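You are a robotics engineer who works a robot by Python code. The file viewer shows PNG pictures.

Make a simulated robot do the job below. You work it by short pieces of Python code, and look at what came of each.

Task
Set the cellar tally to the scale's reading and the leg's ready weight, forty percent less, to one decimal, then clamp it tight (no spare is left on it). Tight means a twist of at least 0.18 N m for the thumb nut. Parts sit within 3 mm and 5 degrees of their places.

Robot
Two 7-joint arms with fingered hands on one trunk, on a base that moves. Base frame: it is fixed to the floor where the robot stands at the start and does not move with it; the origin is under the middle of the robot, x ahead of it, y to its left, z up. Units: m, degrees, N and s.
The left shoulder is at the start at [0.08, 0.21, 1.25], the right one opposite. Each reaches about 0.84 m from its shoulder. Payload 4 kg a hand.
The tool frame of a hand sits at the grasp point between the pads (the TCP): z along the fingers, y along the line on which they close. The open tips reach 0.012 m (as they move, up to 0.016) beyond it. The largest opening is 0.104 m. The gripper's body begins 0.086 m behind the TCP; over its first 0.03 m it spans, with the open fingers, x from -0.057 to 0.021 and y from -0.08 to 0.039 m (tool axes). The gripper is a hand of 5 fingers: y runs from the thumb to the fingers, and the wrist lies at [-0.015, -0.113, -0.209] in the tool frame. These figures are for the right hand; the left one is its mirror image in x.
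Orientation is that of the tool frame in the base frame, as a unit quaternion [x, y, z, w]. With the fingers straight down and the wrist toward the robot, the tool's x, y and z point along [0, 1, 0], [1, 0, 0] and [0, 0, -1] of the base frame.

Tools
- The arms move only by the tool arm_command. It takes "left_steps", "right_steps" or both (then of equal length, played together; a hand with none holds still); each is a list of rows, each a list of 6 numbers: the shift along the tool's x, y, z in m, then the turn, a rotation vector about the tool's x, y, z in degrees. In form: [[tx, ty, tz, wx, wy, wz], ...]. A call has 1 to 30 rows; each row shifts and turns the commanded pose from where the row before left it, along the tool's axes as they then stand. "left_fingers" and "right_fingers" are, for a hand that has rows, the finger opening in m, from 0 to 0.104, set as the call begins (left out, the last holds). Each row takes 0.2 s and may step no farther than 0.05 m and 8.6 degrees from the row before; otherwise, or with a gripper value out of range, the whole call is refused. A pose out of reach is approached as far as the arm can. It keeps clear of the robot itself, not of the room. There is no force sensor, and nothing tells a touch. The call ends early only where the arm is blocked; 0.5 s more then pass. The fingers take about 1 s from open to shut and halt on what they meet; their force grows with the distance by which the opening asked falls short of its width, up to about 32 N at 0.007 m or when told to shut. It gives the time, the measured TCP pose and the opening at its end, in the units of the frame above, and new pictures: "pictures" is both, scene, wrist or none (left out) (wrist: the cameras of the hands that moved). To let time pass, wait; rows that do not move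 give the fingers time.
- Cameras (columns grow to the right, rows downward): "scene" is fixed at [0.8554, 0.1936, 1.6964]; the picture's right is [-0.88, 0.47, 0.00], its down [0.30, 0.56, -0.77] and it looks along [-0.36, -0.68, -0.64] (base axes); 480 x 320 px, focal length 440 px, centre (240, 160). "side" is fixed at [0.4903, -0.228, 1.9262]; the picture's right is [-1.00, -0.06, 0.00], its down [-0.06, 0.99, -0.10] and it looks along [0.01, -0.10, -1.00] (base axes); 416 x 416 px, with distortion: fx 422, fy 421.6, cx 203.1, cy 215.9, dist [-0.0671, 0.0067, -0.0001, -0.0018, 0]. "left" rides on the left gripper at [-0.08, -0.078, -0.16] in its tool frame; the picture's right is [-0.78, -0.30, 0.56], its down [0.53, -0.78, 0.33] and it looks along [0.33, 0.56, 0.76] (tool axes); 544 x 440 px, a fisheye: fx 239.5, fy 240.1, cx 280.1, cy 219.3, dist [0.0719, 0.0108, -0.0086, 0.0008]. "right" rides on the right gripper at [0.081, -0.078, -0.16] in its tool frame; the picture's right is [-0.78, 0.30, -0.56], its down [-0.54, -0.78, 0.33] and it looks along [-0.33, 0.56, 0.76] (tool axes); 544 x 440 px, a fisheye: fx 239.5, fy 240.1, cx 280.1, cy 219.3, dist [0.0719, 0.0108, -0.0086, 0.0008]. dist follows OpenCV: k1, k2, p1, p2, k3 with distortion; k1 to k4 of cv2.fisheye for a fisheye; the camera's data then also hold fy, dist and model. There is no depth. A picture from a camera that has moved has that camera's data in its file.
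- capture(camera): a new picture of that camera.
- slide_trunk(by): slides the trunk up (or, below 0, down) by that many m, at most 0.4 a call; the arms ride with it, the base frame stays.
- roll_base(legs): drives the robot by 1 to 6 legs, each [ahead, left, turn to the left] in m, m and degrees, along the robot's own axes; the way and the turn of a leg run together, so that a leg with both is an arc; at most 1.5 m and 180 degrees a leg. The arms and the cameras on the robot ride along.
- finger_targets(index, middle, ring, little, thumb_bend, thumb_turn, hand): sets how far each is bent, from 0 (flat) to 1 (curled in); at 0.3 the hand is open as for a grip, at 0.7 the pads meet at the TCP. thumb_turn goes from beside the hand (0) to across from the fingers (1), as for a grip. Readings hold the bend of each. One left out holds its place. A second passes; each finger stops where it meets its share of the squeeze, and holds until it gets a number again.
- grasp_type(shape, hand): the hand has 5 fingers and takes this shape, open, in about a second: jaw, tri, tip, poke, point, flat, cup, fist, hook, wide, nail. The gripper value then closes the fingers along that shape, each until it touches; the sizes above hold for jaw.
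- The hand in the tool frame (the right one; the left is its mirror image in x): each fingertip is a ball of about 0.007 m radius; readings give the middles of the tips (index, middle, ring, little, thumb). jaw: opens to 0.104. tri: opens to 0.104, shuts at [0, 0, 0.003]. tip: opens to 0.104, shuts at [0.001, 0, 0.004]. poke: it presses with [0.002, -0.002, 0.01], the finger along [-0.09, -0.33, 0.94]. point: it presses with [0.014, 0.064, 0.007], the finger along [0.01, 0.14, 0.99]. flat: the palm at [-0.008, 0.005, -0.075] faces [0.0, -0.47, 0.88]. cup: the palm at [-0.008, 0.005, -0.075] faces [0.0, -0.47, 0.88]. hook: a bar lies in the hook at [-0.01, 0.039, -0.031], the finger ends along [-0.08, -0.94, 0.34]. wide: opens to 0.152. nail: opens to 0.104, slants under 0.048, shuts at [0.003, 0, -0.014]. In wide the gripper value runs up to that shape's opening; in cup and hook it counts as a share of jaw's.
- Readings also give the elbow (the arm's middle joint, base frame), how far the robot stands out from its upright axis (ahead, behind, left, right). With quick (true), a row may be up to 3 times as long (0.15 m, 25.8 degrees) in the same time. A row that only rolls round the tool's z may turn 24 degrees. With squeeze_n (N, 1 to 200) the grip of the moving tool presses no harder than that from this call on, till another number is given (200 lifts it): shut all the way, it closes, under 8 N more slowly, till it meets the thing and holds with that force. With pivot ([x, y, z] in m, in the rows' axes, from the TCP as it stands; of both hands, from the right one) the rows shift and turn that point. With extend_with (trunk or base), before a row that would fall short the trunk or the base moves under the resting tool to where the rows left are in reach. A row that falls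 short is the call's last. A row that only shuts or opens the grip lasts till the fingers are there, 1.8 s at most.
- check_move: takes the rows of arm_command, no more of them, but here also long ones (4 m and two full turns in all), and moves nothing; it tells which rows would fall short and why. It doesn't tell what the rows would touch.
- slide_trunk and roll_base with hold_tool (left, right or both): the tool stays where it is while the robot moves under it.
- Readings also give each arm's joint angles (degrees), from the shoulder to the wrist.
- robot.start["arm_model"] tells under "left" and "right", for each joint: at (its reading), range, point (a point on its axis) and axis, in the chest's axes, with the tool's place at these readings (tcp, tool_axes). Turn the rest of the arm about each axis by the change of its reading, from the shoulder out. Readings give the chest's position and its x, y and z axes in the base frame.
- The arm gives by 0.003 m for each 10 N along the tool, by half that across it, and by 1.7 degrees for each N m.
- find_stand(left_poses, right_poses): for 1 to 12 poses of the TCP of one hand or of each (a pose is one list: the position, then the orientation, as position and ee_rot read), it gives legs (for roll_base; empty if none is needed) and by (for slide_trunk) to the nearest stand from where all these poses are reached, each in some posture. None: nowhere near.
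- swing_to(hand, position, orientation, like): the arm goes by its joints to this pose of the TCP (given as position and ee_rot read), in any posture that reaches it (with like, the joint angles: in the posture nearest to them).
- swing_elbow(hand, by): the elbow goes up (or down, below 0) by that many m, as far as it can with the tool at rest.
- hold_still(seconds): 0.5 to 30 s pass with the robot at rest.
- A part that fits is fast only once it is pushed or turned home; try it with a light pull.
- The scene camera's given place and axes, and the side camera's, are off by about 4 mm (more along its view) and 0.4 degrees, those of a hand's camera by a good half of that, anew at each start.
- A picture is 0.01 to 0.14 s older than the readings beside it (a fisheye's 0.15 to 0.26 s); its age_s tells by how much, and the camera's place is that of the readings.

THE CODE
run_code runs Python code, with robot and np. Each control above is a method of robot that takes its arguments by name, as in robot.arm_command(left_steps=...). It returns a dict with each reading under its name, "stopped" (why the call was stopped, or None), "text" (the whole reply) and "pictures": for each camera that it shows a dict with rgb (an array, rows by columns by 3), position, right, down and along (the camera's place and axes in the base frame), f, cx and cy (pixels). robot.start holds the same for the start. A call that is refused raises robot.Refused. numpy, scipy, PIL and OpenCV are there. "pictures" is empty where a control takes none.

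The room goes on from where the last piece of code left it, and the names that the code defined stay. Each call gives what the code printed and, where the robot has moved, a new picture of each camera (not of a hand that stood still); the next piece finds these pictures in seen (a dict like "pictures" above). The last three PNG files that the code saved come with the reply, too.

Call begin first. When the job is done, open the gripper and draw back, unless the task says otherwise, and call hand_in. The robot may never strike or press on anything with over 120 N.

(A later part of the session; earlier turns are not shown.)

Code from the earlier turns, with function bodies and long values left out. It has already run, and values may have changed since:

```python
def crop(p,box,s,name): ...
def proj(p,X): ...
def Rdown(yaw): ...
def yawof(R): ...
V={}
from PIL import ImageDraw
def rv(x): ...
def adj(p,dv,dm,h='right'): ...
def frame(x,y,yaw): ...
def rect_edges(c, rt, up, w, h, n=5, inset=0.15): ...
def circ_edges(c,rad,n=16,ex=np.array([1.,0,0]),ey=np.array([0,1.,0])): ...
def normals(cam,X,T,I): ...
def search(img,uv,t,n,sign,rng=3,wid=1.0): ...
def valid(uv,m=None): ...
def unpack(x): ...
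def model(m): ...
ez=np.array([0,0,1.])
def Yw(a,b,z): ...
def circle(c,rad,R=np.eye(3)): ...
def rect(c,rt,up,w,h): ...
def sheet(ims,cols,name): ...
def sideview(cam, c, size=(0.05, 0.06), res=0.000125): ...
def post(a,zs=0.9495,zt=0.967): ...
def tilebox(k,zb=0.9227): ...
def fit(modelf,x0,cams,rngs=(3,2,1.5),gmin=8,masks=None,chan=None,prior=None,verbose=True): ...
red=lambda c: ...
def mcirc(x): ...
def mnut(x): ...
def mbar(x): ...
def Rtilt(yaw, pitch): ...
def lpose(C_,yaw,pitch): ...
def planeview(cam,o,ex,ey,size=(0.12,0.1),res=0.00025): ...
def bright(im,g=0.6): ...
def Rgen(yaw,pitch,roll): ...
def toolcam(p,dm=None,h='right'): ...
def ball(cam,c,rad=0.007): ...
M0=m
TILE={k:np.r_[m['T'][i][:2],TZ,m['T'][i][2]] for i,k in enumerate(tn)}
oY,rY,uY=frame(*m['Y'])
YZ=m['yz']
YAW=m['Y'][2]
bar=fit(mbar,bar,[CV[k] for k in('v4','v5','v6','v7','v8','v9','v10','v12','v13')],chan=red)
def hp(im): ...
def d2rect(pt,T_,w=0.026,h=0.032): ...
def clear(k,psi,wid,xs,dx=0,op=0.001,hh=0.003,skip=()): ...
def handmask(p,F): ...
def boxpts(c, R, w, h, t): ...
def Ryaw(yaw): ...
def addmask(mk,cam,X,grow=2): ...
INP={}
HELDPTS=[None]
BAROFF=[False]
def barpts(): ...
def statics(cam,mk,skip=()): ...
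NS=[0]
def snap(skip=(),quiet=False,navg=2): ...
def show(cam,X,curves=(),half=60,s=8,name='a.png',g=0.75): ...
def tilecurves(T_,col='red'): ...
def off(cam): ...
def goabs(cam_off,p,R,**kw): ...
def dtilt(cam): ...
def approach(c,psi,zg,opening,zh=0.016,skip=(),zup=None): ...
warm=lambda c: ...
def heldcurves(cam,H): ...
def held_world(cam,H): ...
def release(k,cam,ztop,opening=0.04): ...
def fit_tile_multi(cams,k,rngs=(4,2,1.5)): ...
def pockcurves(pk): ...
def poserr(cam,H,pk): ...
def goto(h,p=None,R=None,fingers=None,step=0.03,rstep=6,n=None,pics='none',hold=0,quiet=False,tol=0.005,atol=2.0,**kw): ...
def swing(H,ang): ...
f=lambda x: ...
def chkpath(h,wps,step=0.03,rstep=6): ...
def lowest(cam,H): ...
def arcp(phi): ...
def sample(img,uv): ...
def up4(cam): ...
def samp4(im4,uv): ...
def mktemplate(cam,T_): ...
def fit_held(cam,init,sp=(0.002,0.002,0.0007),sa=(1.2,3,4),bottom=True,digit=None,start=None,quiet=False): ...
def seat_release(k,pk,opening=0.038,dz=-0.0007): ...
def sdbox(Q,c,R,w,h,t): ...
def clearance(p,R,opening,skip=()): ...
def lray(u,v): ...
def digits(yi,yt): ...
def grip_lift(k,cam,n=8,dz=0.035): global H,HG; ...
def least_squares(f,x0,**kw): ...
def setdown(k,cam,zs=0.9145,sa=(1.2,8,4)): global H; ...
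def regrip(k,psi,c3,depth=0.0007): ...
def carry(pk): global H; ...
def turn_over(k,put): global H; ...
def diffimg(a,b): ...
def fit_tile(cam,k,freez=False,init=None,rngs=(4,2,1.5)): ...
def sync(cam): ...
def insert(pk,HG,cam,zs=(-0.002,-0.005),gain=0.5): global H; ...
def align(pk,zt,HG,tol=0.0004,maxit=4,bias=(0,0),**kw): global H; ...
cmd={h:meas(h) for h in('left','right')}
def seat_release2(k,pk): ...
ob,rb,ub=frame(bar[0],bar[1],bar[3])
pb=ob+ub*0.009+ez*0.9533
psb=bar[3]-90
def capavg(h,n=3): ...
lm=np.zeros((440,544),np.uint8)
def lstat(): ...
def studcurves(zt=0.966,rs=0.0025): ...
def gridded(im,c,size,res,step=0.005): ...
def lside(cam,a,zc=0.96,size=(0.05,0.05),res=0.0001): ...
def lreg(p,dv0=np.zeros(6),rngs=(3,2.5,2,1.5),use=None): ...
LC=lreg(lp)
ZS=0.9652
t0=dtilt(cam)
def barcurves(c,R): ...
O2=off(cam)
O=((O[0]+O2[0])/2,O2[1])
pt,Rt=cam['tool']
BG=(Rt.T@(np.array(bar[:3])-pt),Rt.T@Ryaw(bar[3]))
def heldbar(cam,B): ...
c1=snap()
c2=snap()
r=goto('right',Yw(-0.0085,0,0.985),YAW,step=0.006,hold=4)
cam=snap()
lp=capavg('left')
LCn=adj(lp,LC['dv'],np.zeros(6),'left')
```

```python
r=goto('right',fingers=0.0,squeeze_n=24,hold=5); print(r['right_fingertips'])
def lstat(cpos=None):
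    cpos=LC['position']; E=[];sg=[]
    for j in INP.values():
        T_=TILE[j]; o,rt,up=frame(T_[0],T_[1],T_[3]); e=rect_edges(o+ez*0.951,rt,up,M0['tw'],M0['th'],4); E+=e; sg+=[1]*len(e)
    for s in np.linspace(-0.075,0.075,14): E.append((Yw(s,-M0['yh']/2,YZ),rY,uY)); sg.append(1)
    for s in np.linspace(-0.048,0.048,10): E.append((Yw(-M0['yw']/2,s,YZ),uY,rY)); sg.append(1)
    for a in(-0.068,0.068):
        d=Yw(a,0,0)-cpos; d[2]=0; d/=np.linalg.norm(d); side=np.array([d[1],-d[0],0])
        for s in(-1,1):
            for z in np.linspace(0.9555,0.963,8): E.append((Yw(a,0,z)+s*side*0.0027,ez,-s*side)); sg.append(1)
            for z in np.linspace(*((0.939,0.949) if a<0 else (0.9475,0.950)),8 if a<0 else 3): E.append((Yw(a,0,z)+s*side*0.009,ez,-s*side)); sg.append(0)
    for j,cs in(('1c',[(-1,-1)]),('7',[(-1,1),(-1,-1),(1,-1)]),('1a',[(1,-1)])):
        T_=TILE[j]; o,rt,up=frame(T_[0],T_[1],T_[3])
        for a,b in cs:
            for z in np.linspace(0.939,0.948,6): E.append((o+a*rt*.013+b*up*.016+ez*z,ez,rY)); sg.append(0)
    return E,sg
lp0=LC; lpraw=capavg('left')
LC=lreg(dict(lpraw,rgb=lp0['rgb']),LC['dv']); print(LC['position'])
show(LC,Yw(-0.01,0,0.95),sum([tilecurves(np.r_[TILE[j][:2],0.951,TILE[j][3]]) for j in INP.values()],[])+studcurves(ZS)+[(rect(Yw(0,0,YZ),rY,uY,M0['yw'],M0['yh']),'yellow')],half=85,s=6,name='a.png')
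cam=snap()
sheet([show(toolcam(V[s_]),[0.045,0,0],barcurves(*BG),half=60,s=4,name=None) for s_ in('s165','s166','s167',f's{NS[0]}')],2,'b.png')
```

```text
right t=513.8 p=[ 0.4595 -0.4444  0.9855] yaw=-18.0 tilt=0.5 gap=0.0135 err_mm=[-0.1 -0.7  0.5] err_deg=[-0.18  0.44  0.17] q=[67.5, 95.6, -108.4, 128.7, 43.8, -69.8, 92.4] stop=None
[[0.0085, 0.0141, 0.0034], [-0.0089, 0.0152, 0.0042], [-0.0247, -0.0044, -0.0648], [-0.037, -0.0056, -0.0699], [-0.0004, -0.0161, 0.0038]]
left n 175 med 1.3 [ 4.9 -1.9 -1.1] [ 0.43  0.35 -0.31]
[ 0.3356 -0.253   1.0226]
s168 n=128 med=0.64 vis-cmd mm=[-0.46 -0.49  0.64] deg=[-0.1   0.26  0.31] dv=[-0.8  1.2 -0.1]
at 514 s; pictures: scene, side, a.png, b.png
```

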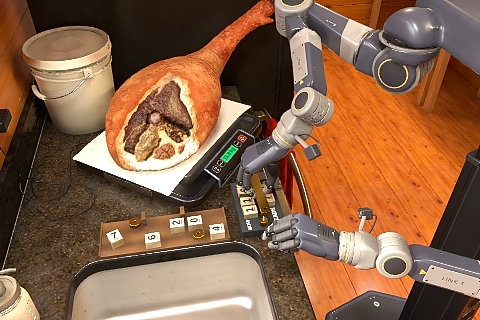

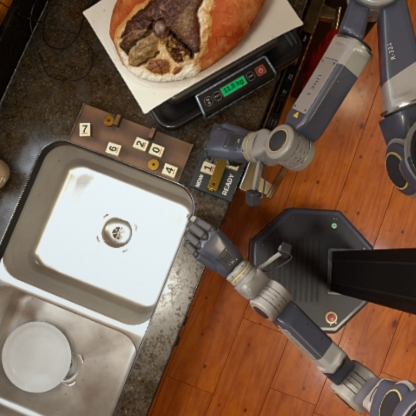

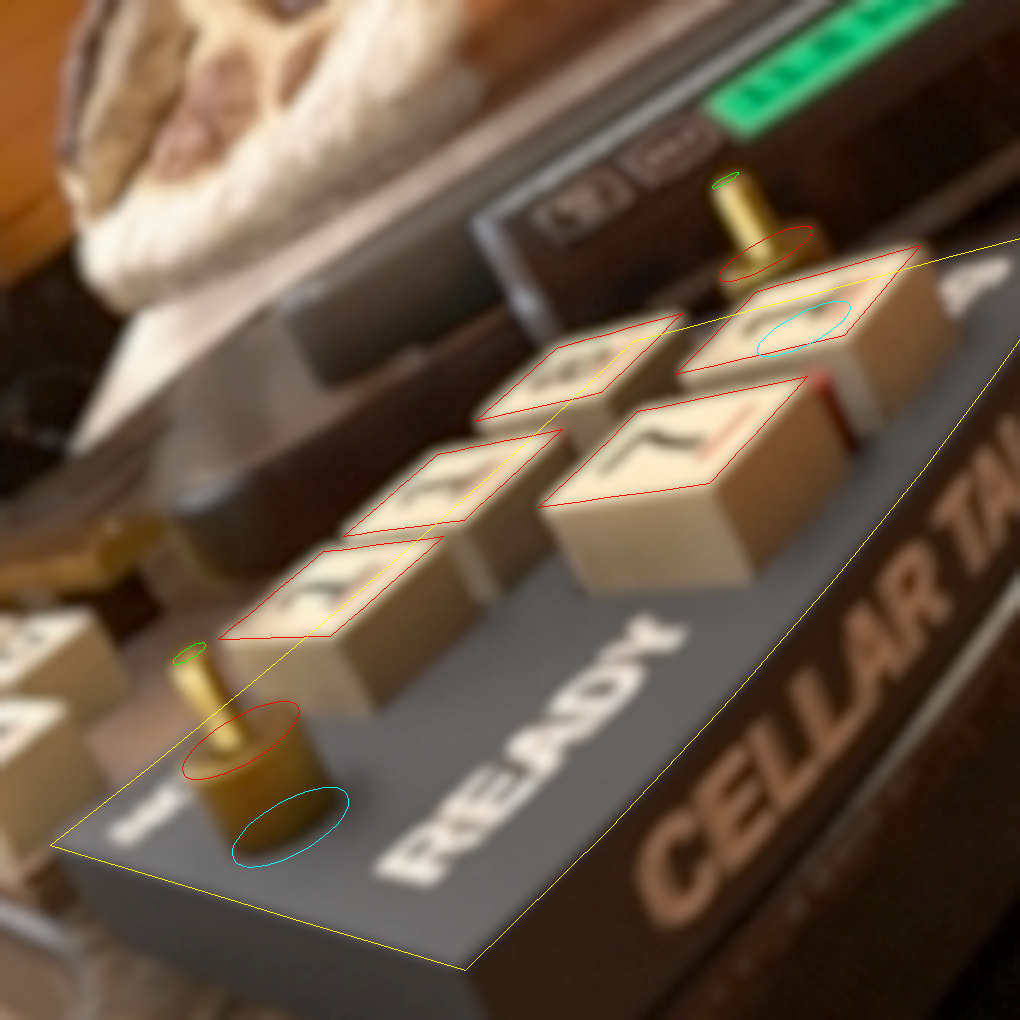

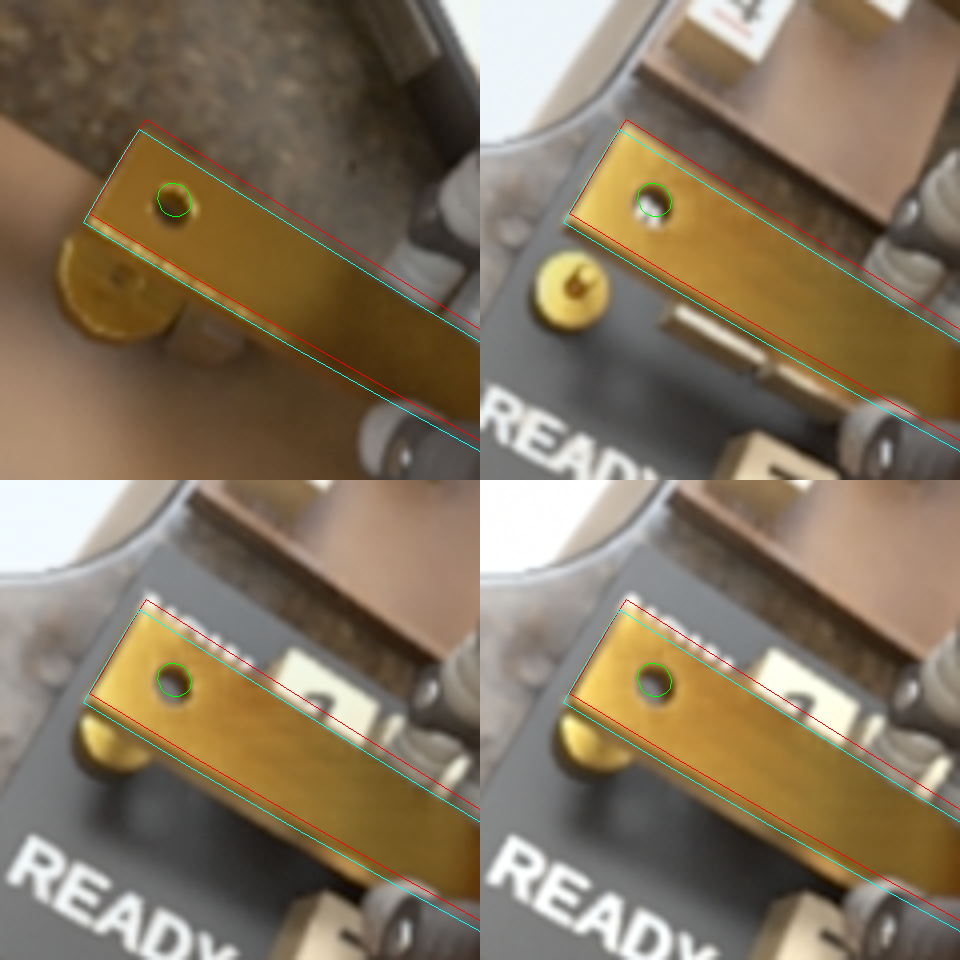

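```python
LC0=LC
def lsnap(n=3):
    p=capavg('left',n); return dict(LC0,rgb=p['rgb'])   # left hand stands still: keep its registered pose
BT=0.006
def sat(c): a=c['rgb'].astype(float); return 120*np.log((a[...,0]+12)/(a[...,2]+12))
def fit_bar(cam,lc,B,rngs=(3,2,1.5),sa=(3,3,3),sp=0.002,verbose=True,useleft=True):
    pt,Rt=cam['tool']; c0=pt+Rt@B[0]; Ra=Rt@B[1]; x=np.zeros(6); imr=sat(cam); iml=sat(lc)
    def mod(x):
        c=c0+x[:3]; R=rv(x[3:])@Ra; rt,al,nz=R.T     # rt: toward the fingers, al: toward the left end
        Er=[(c+al*s+rt*.011,al,-rt) for s in np.linspace(-.01,.076,30)]+[(c+al*s-rt*.011-nz*BT,al,rt) for s in np.linspace(.015,.076,24)]+[(c+al*.08+rt*s,rt,-al) for s in np.linspace(-.008,.008,8)]
        El=[(c+al*s-rt*.011-nz*BT,al,nz) for s in np.r_[np.linspace(-.077,-.02,16),np.linspace(.025,.077,16)]]+[(c+al*s-rt*.011,al,-nz) for s in np.r_[np.linspace(-.077,-.025,10),np.linspace(.025,.077,10)]]
        El+=[(c-al*.08-rt*.011-nz*BT*s,nz,al) for s in(.35,.5,.65)]
        return [[np.array([e[i] for e in E]) for i in range(3)] for E in(Er,El)]
    for rng in rngs:
        obs=[]
        for (X,T,I),cm,im,mk in zip(mod(x),(cam,lc),(imr,iml),(cam['mask'],lm)):
            uv,t,n=normals(cm,X,T,I); q,g=search(im,uv,t,n,np.ones(len(X)),rng); obs.append((cm,valid(uv,mk)&(g>8),q,n))
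        def f(x): return np.concatenate([((proj(cm,m_[0][ok])-q[ok])*n[ok]).sum(1)/w for (cm,ok,q,n),m_,w in zip(obs,mod(x),(0.25,0.4 if useleft else 1e3))]+[x[:3]/sp,x[3:]/np.radians(sa)])
        s=least_squares(f,x,loss='soft_l1',x_scale=[1e-3]*3+[2e-2]*3); x=s.x
    c=c0+x[:3]; R=rv(x[3:])@Ra
    if verbose:
        print('bar n',[o[1].sum() for o in obs],'med',round(np.median(np.abs(s.fun)),2),'change',np.round(x[:3]*1e3,2),np.round(np.degrees(x[3:]),2))
        for nm,sg_ in(('left',1),('right',-1)):
            e=c+sg_*.068*R[:,1]-BT*R[:,2]-Yw(-sg_*.068,0,ZS); print(f'   {nm} hole bottom vs stud top mm: right {e@rY*1e3:.2f} up {e@uY*1e3:.2f} z {e[2]*1e3:.2f}')
        print('   twist',round(np.degrees(R[2,0]),2),'roll',round(np.degrees(R[2,1]),2))
    return Rt.T@(c-pt),Rt.T@R
def barcurves(c,R): return [(rect(c,R[:,0],R[:,1],.022,.16),'red'),(rect(c-R[:,2]*BT,R[:,0],R[:,1],.022,.16),'cyan')]+[(circle(c+s*.068*R[:,1],.0032,R),'lime') for s in(-1,1)]
lc=lsnap()
Q=rv(np.radians([0,3.2,0])); Bn=(BG[0]+[0,-0.001,0.0012],BG[1]); 
for sgn in(1,-1):
    Q=rv(np.radians([0,3.2*sgn,0])); 
    if (cam['tool'][1]@Q@BG[1])[2,1]>0: Bn=(Q@Bn[0],Q@BG[1]); break
Bh=fit_bar(cam,lc,Bn)
show(cam,Yw(-0.04,0,0.975),barcurves(*heldbar(cam,Bh)),half=65,s=6,name='b.png')
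show(lc,Yw(-0.01,0,0.972),barcurves(*heldbar(cam,Bh)),half=80,s=7,name='a.png',g=0.6)
```

```text
bar n [np.int64(45), np.int64(46)] med 0.7 change [-3.36  1.35  1.4 ] [-1.1  -4.92 -0.69]
   left hole bottom vs stud top mm: right -0.08 up -3.67 z 17.26
   right hole bottom vs stud top mm: right -0.31 up -3.35 z 9.44
   twist 4.98 roll 3.29
at 514 s; pictures: b.png, a.png
```

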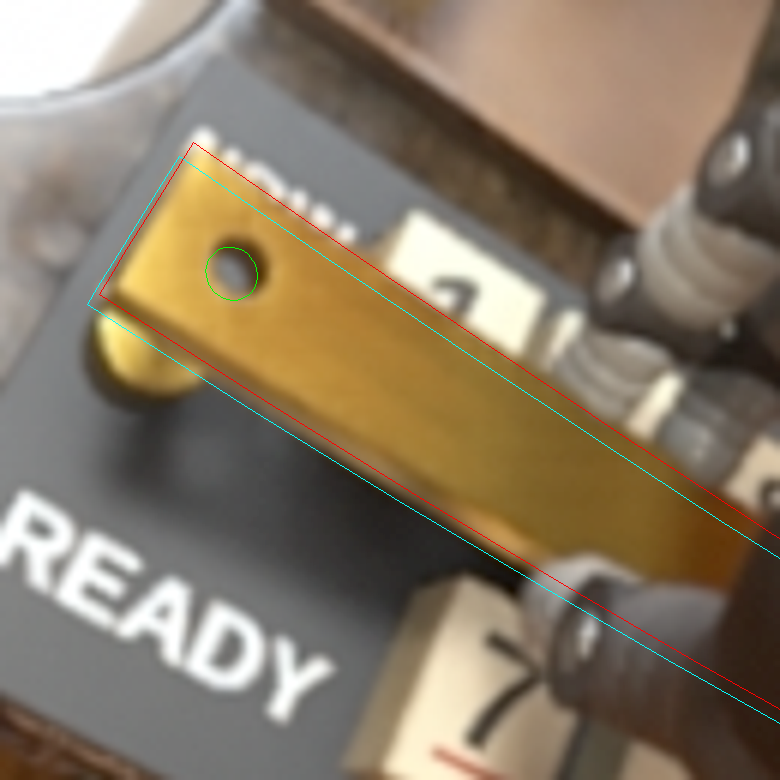

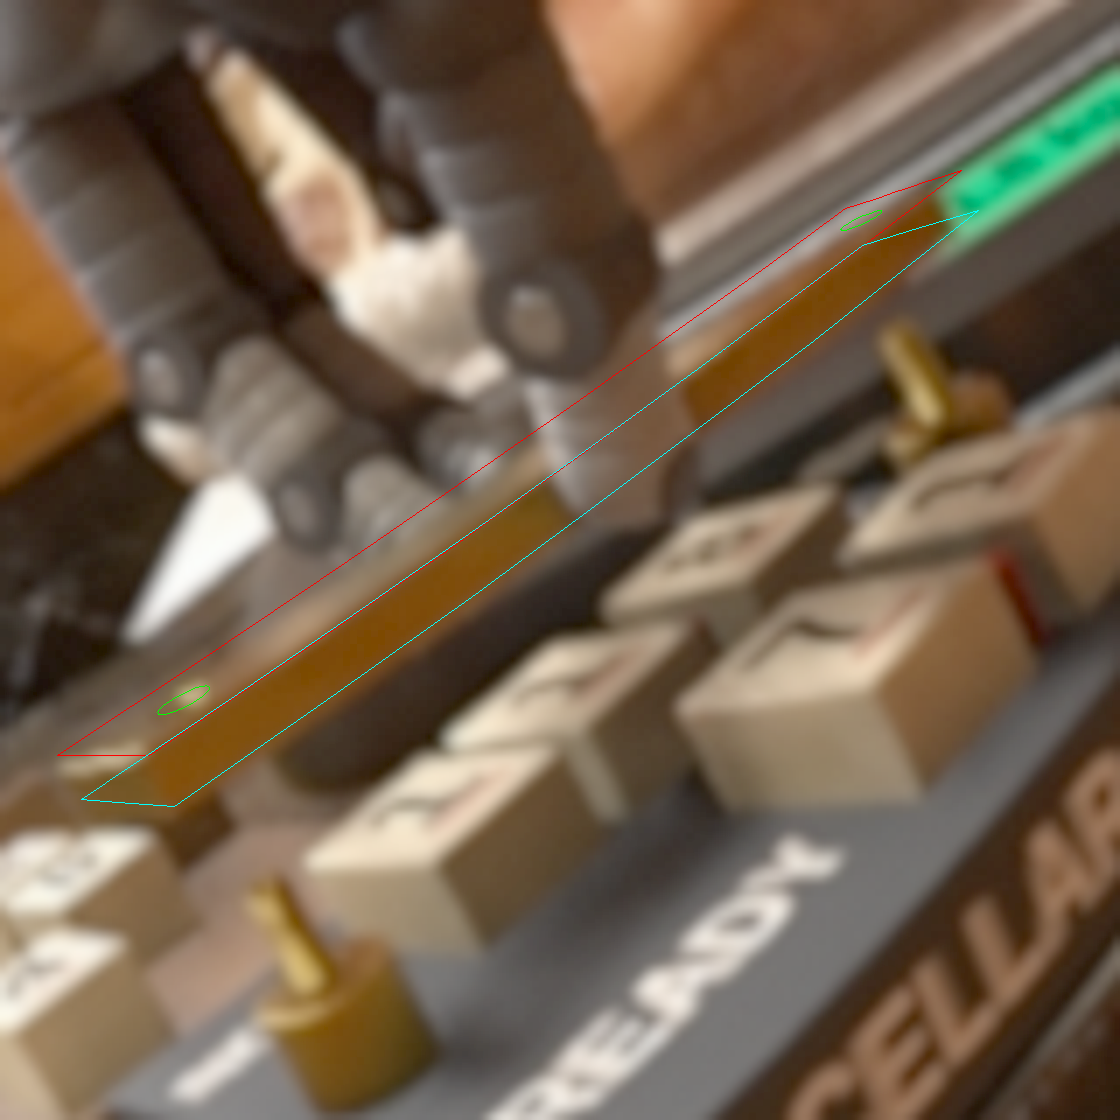

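```python
def chans(c): a=c['rgb'].astype(float); return {'r':a[...,0],'b':-a[...,2],'w':a[...,0]-a[...,2],'h':-a[...,0]}
def fit_bar(cam,lc,B,rngs=(2.5,2,1.5),sa=(3,3,3),sp=0.002,verbose=True,wl=0.5,hole=True):
    pt,Rt=cam['tool']; c0=pt+Rt@B[0]; Ra=Rt@B[1]; x=np.zeros(6); ims=[chans(cam),chans(lc)]
    def mod(x):
        c=c0+x[:3]; R=rv(x[3:])@Ra; rt,al,nz=R.T
        Er=[(c+al*s+rt*.011,al,-rt,'b') for s in np.linspace(-.01,.076,30)]+[(c+al*s-rt*.011-nz*BT,al,rt,'w') for s in np.linspace(.015,.056,16)]+[(c+al*.08+rt*s,rt,-al,'r') for s in np.linspace(-.008,.008,10)]
        Er+=[(c+al*s-rt*.011,al,rt,'r') for s in np.linspace(.045,.077,12)]
        if hole: Er+=[(*e,'h') for e in circ_edges(c+al*.068,.0034,16,rt,al)]
        El=[(c+al*s-rt*.011-nz*BT,al,nz,'w') for s in np.r_[np.linspace(-.077,-.02,16),np.linspace(.025,.077,16)]]+[(c+al*s-rt*.011,al,-nz,'b') for s in np.r_[np.linspace(-.077,-.025,12),np.linspace(.025,.077,12)]]
        return [[np.array([e[i] for e in E]) for i in range(4)] for E in(Er,El)]
    for rng in rngs:
        obs=[]
        for (X,T,I,ch),cm,im,mk in zip(mod(x),(cam,lc),ims,(cam['mask'],lm)):
            uv,t,n=normals(cm,X,T,I); q=uv.copy(); g=np.zeros(len(X))
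            for c_ in set(ch):
                j=ch==c_; q[j],g[j]=search(im[c_],uv[j],t[j],n[j],np.ones(j.sum()),rng,0.3 if c_=='h' else 1.0)
            obs.append((cm,valid(uv,mk)&(g>6),q,n))
        def f(x): return np.concatenate([((proj(cm,m_[0][ok])-q[ok])*n[ok]).sum(1)/w for (cm,ok,q,n),m_,w in zip(obs,mod(x),(0.25,wl))]+[x[:3]/sp,x[3:]/np.radians(sa)])
        s=least_squares(f,x,loss='soft_l1',x_scale=[1e-3]*3+[2e-2]*3); x=s.x
    c=c0+x[:3]; R=rv(x[3:])@Ra
    if verbose:
        print('bar n',[int(o[1].sum()) for o in obs],'med',round(np.median(np.abs(s.fun)),2),'change',np.round(x[:3]*1e3,2),np.round(np.degrees(x[3:]),2)); barerr(c,R)
    return Rt.T@(c-pt),Rt.T@R
def barerr(c,R):
    out=[]
    for nm,sg_ in(('left',1),('right',-1)):
        e=c+sg_*.068*R[:,1]-BT*R[:,2]-Yw(-sg_*.068,0,ZS); out.append(e); print(f'   {nm} hole bottom vs stud top mm: right {e@rY*1e3:.2f} up {e@uY*1e3:.2f} z {e[2]*1e3:.2f}')
    print('   twist',round(np.degrees(R[2,0]),2),'roll',round(np.degrees(R[2,1]),2)); return out
Bh=fit_bar(cam,lc,(Bh[0]+[-0.0005,0.0012,0],Bh[1])); Bh=fit_bar(cam,lc,Bh)
show(cam,Yw(-0.04,0,0.975),barcurves(*heldbar(cam,Bh)),half=65,s=7,name='b.png')
show(lc,Yw(-0.01,0,0.972),barcurves(*heldbar(cam,Bh))[:1]+barcurves(*heldbar(cam,Bh))[2:],half=80,s=7,name='a.png',g=0.6)
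```

```text
bar n [71, 46] med 1.14 change [ 1.18 -0.76 -2.24] [2.19 6.66 0.54]
   left hole bottom vs stud top mm: right 0.77 up -2.01 z 15.03
   right hole bottom vs stud top mm: right 0.54 up -1.37 z 7.15
   twist -2.02 roll 3.32
bar n [71, 47] med 1.21 change [ 0.03 -0.01 -0.01] [0.04 0.16 0.01]
   left hole bottom vs stud top mm: right 0.77 up -2.00 z 15.00
   right hole bottom vs stud top mm: right 0.54 up -1.35 z 7.15
   twist -2.18 roll 3.31
at 514 s; pictures: b.png, a.png
```

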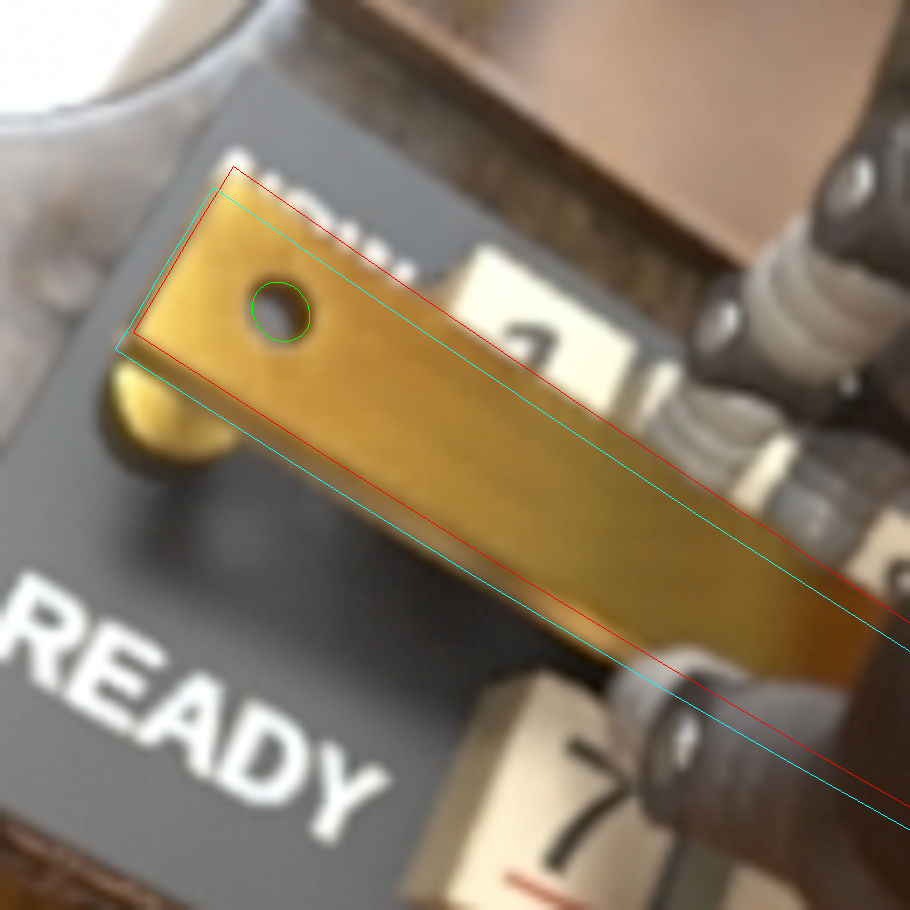

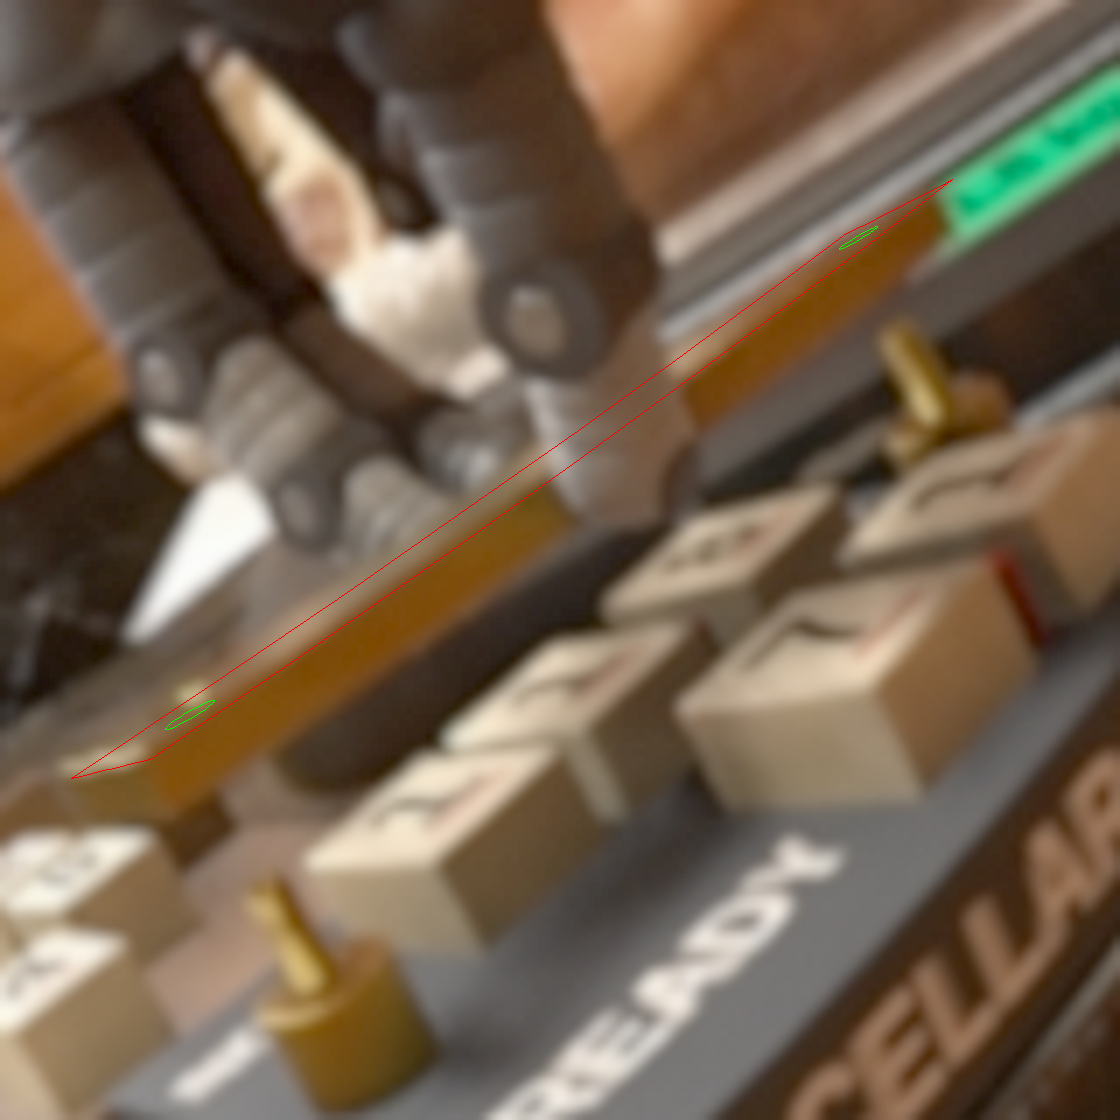

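```python
def move_bar(cam,B,dp,rot=(0,0,0),about=None,step=0.002,hold=3):
    # rot: degrees about (rY, uY, z); about: world point
    c,R=heldbar(cam,B); about=c if about is None else about
    Q=rv(np.radians(rot[0]*rY+rot[1]*uY+rot[2]*ez)); pt=cam['tool'][0]
    d=about+Q@(pt-about)-pt+dp; assert np.linalg.norm(d)<0.02 and np.abs(rot).max()<8
    return goto('right',cmd['right'][0]+d,Q@cmd['right'][1],step=step,rstep=1,hold=hold,quiet=True)
c,R=heldbar(cam,Bh); print('left end z change for -5 about uY',(rv(np.radians(-5*uY))@(R[:,1]*0.068))[2]-R[2,1]*0.068)
move_bar(cam,Bh,uY*0.0023-rY*0.0004-ez*0.0065,(0,-5,0))
cam=snap(); lc=lsnap(); Bh=fit_bar(cam,lc,Bh,sa=(1.5,1.5,2))
def barviews(cam,lc,B):
    show(cam,Yw(-0.05,0,0.968),barcurves(*heldbar(cam,B))+studcurves(ZS)[:2],half=45,s=10,name='b.png')
    sheet([lside(lc,-0.068,0.968,(0.055,0.045)),lside(lc,0.068,0.968,(0.055,0.045))],2,'a.png')
barviews(cam,lc,Bh)
show(lc,Yw(-0.01,0,0.968),barcurves(*heldbar(cam,Bh)),half=80,s=7,name='c.png',g=0.6)
```

```text
left end z change for -5 about uY -0.0059315754966195065
s169 n=133 med=0.60 vis-cmd mm=[-0.35 -0.01  1.17] deg=[0.15 0.44 0.21] dv=[-0.4 -0.3 -0.6]
bar n [70, 51] med 1.12 change [-0.12  0.14  0.29] [0.31 0.06 0.09]
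   left hole bottom vs stud top mm: right 0.15 up 0.01 z 3.92
   right hole bottom vs stud top mm: right 0.12 up 0.71 z 6.82
   twist -2.59 roll -1.22
at 516 s; pictures: scene, right, side, b.png, a.png, c.png
```

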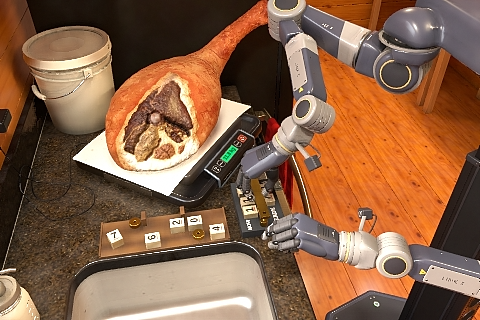

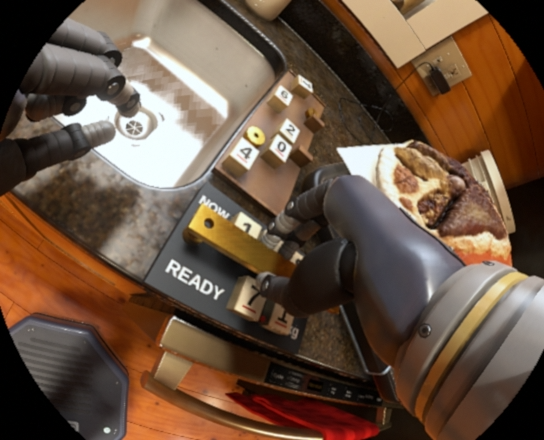

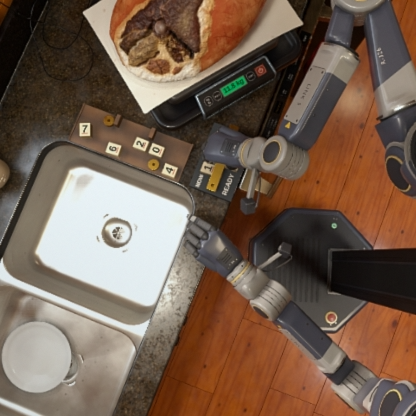

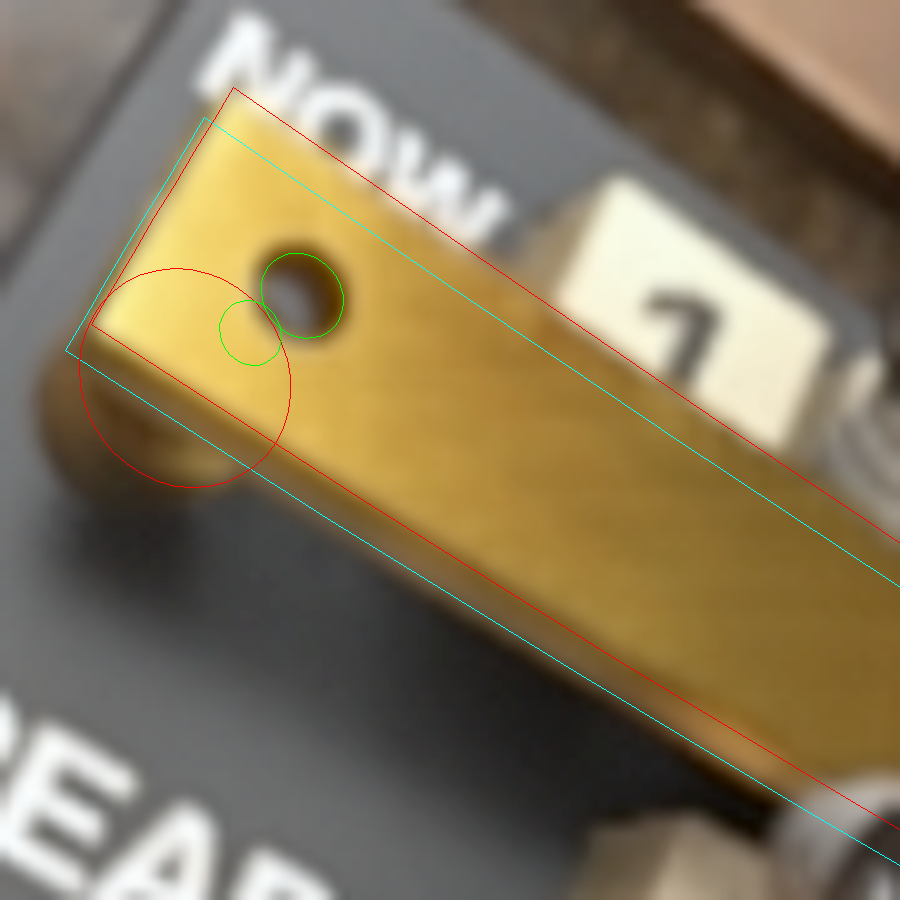

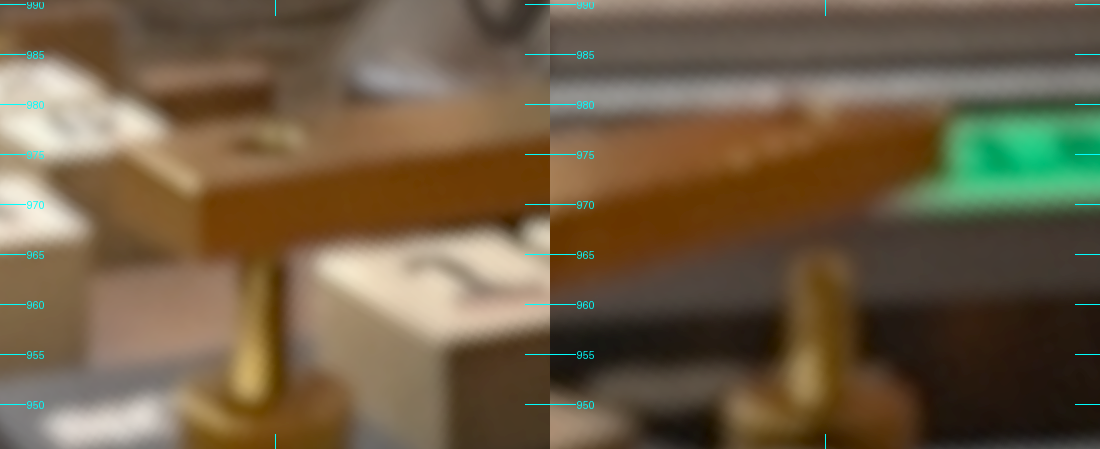

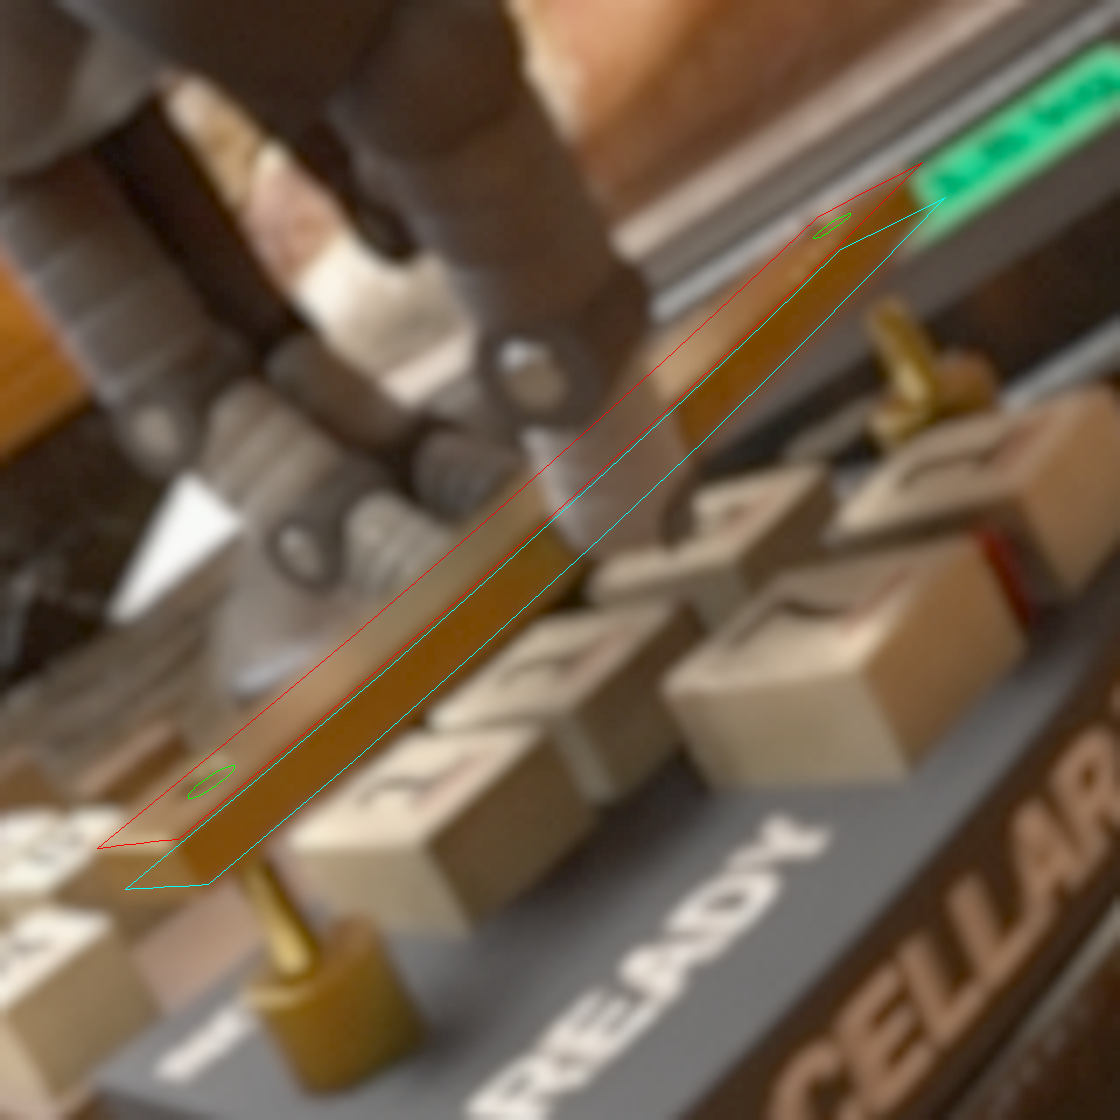

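```python
def barplane(cam,zl,zr,name=None,size=(0.13,0.05),a0=-0.03):
    ex=Yw(0.068,0,zr)-Yw(-0.068,0,zl); ex/=np.linalg.norm(ex); o=Yw(-0.068,0,zl)+ex*(a0+0.068)
    im=bright(planeview(cam,o,ex,-uY,size,0.0001),0.75); d=ImageDraw.Draw(im); W,Hh=im.size
    for b in(-0.011,0.011):
        for u in range(0,W,40): d.line([(u,Hh/2-b/1e-4),(u+12,Hh/2-b/1e-4)],fill='red')
    u=W/2+(-0.068-a0)/1e-4; d.line([(u-10,Hh/2),(u+10,Hh/2)],fill='lime'); d.line([(u,Hh/2-10),(u,Hh/2+10)],fill='lime')
    if name: im.save(name)
    return im
barplane(cam,0.9762,0.9788,'a.png')
sc=robot.capture(camera='scene')['pictures']['scene']; crop(sc,(225,160,290,235),12,'b.png')
```

```text
at 516 s; pictures: a.png, b.png
```

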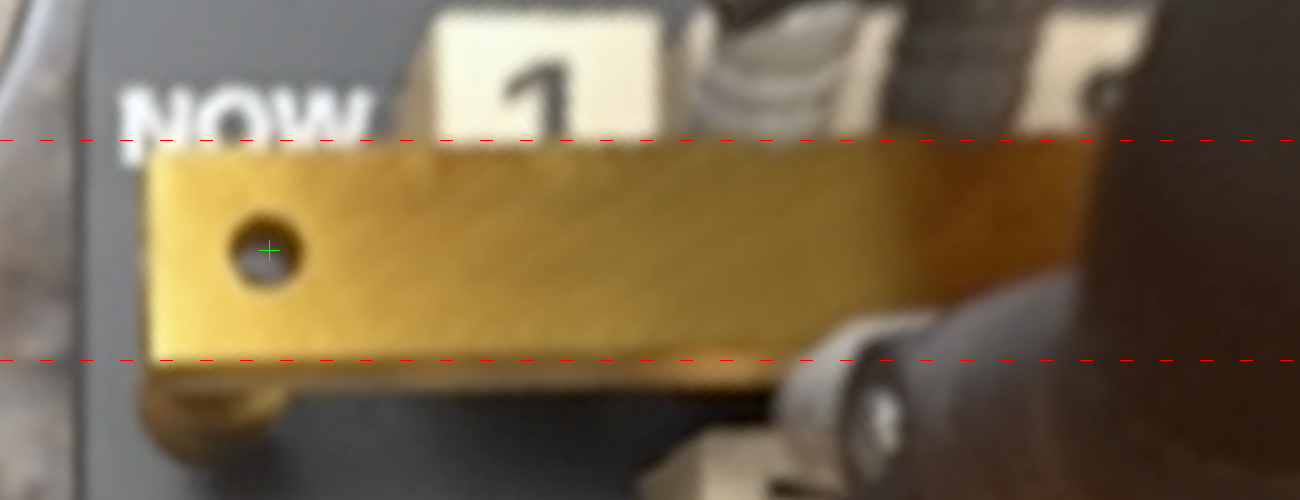

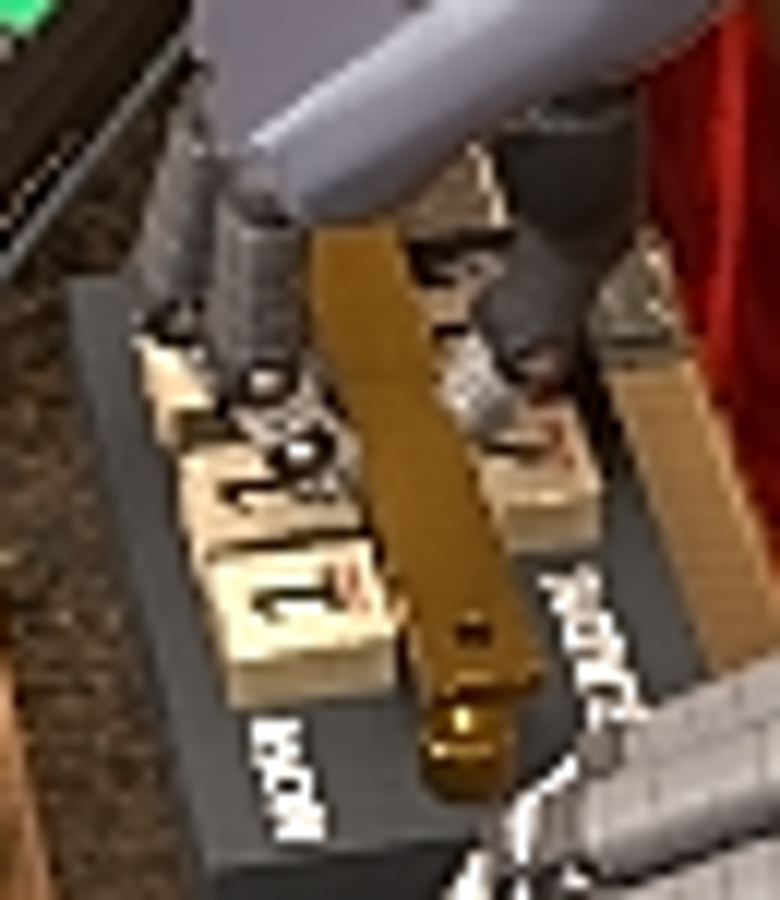

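```python
move_bar(cam,Bh,-ez*0.002+rY*0.0002+uY*0.0001,(0,0,-1.35),about=Yw(-0.068,0,0.975))
cam=snap(); lc=lsnap(); print(cam['tool'][0]-V['s169']['tool'][0])
dz=cam['tool'][0][2]-V['s169']['tool'][0][2]
barplane(cam,0.9762+dz,0.9788+dz,'b.png')
sheet([lside(lc,-0.068,0.968,(0.055,0.045)),lside(lc,0.068,0.968,(0.055,0.045))],2,'a.png')
```

```text
s170 n=126 med=0.64 vis-cmd mm=[ 0.48 -0.58  0.89] deg=[-0.07  0.42  0.25] dv=[-0.3  0.3  0.6]
[-0.0005 -0.0004 -0.0023]
at 517 s; pictures: scene, side, b.png, a.png
```

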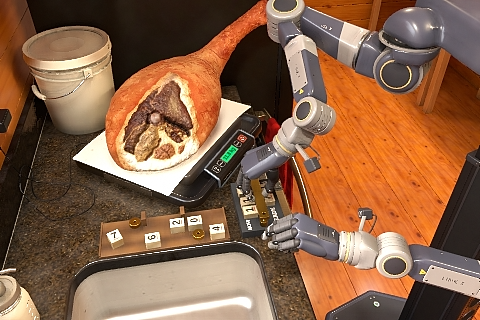

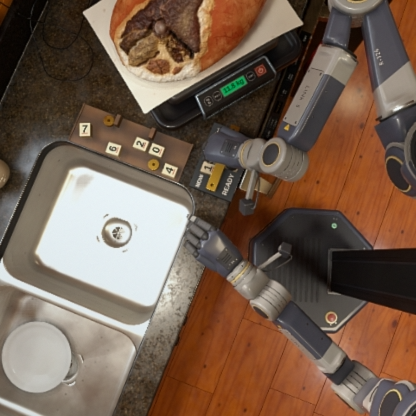

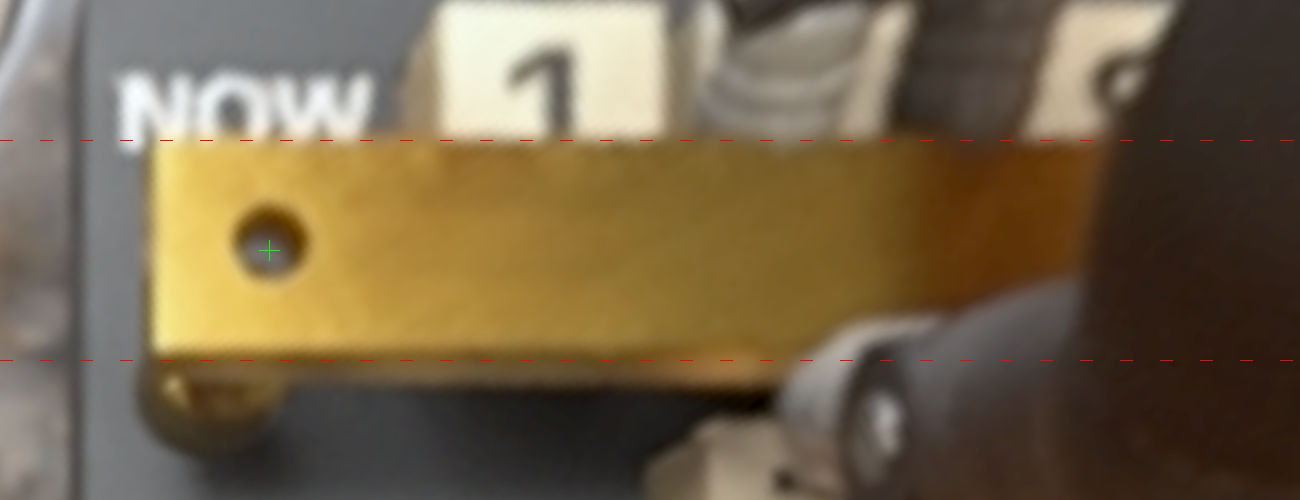

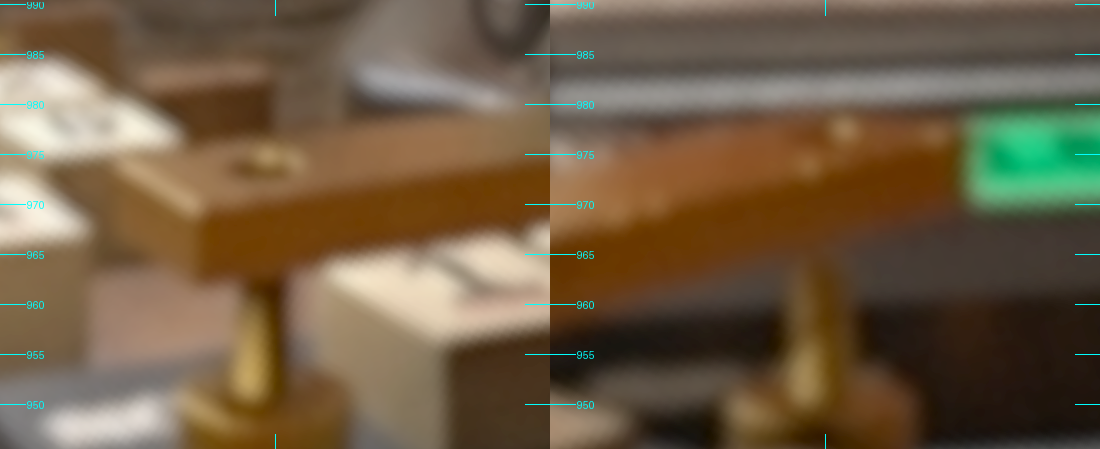

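```python
def barstep(dp,rot=(0,0,0),about=None):
    global cam,lc
    move_bar(cam,Bh,dp,rot,about,step=0.0012)
    cam=snap(); lc=lsnap(); d=cam['tool'][0]-V['s169']['tool'][0]; print('hand moved since s169: right %.2f up %.2f z %.2f'%(d@rY*1e3,d@uY*1e3,d[2]*1e3))
    barplane(cam,0.9762+d[2],0.9788+d[2],'b.png')
    sheet([lside(lc,-0.068,0.965,(0.055,0.04)),lside(lc,0.068,0.965,(0.055,0.04))],2,'a.png')
barstep(-ez*0.005-uY*0.0005)
```

```text
s171 n=128 med=0.74 vis-cmd mm=[-0.4   0.36  0.96] deg=[-0.16  0.45  0.29] dv=[ 0.2  0.4 -0.3]
hand moved since s169: right -0.11 up -1.95 z -7.21
at 518 s; pictures: scene, right, side, b.png, a.png
```

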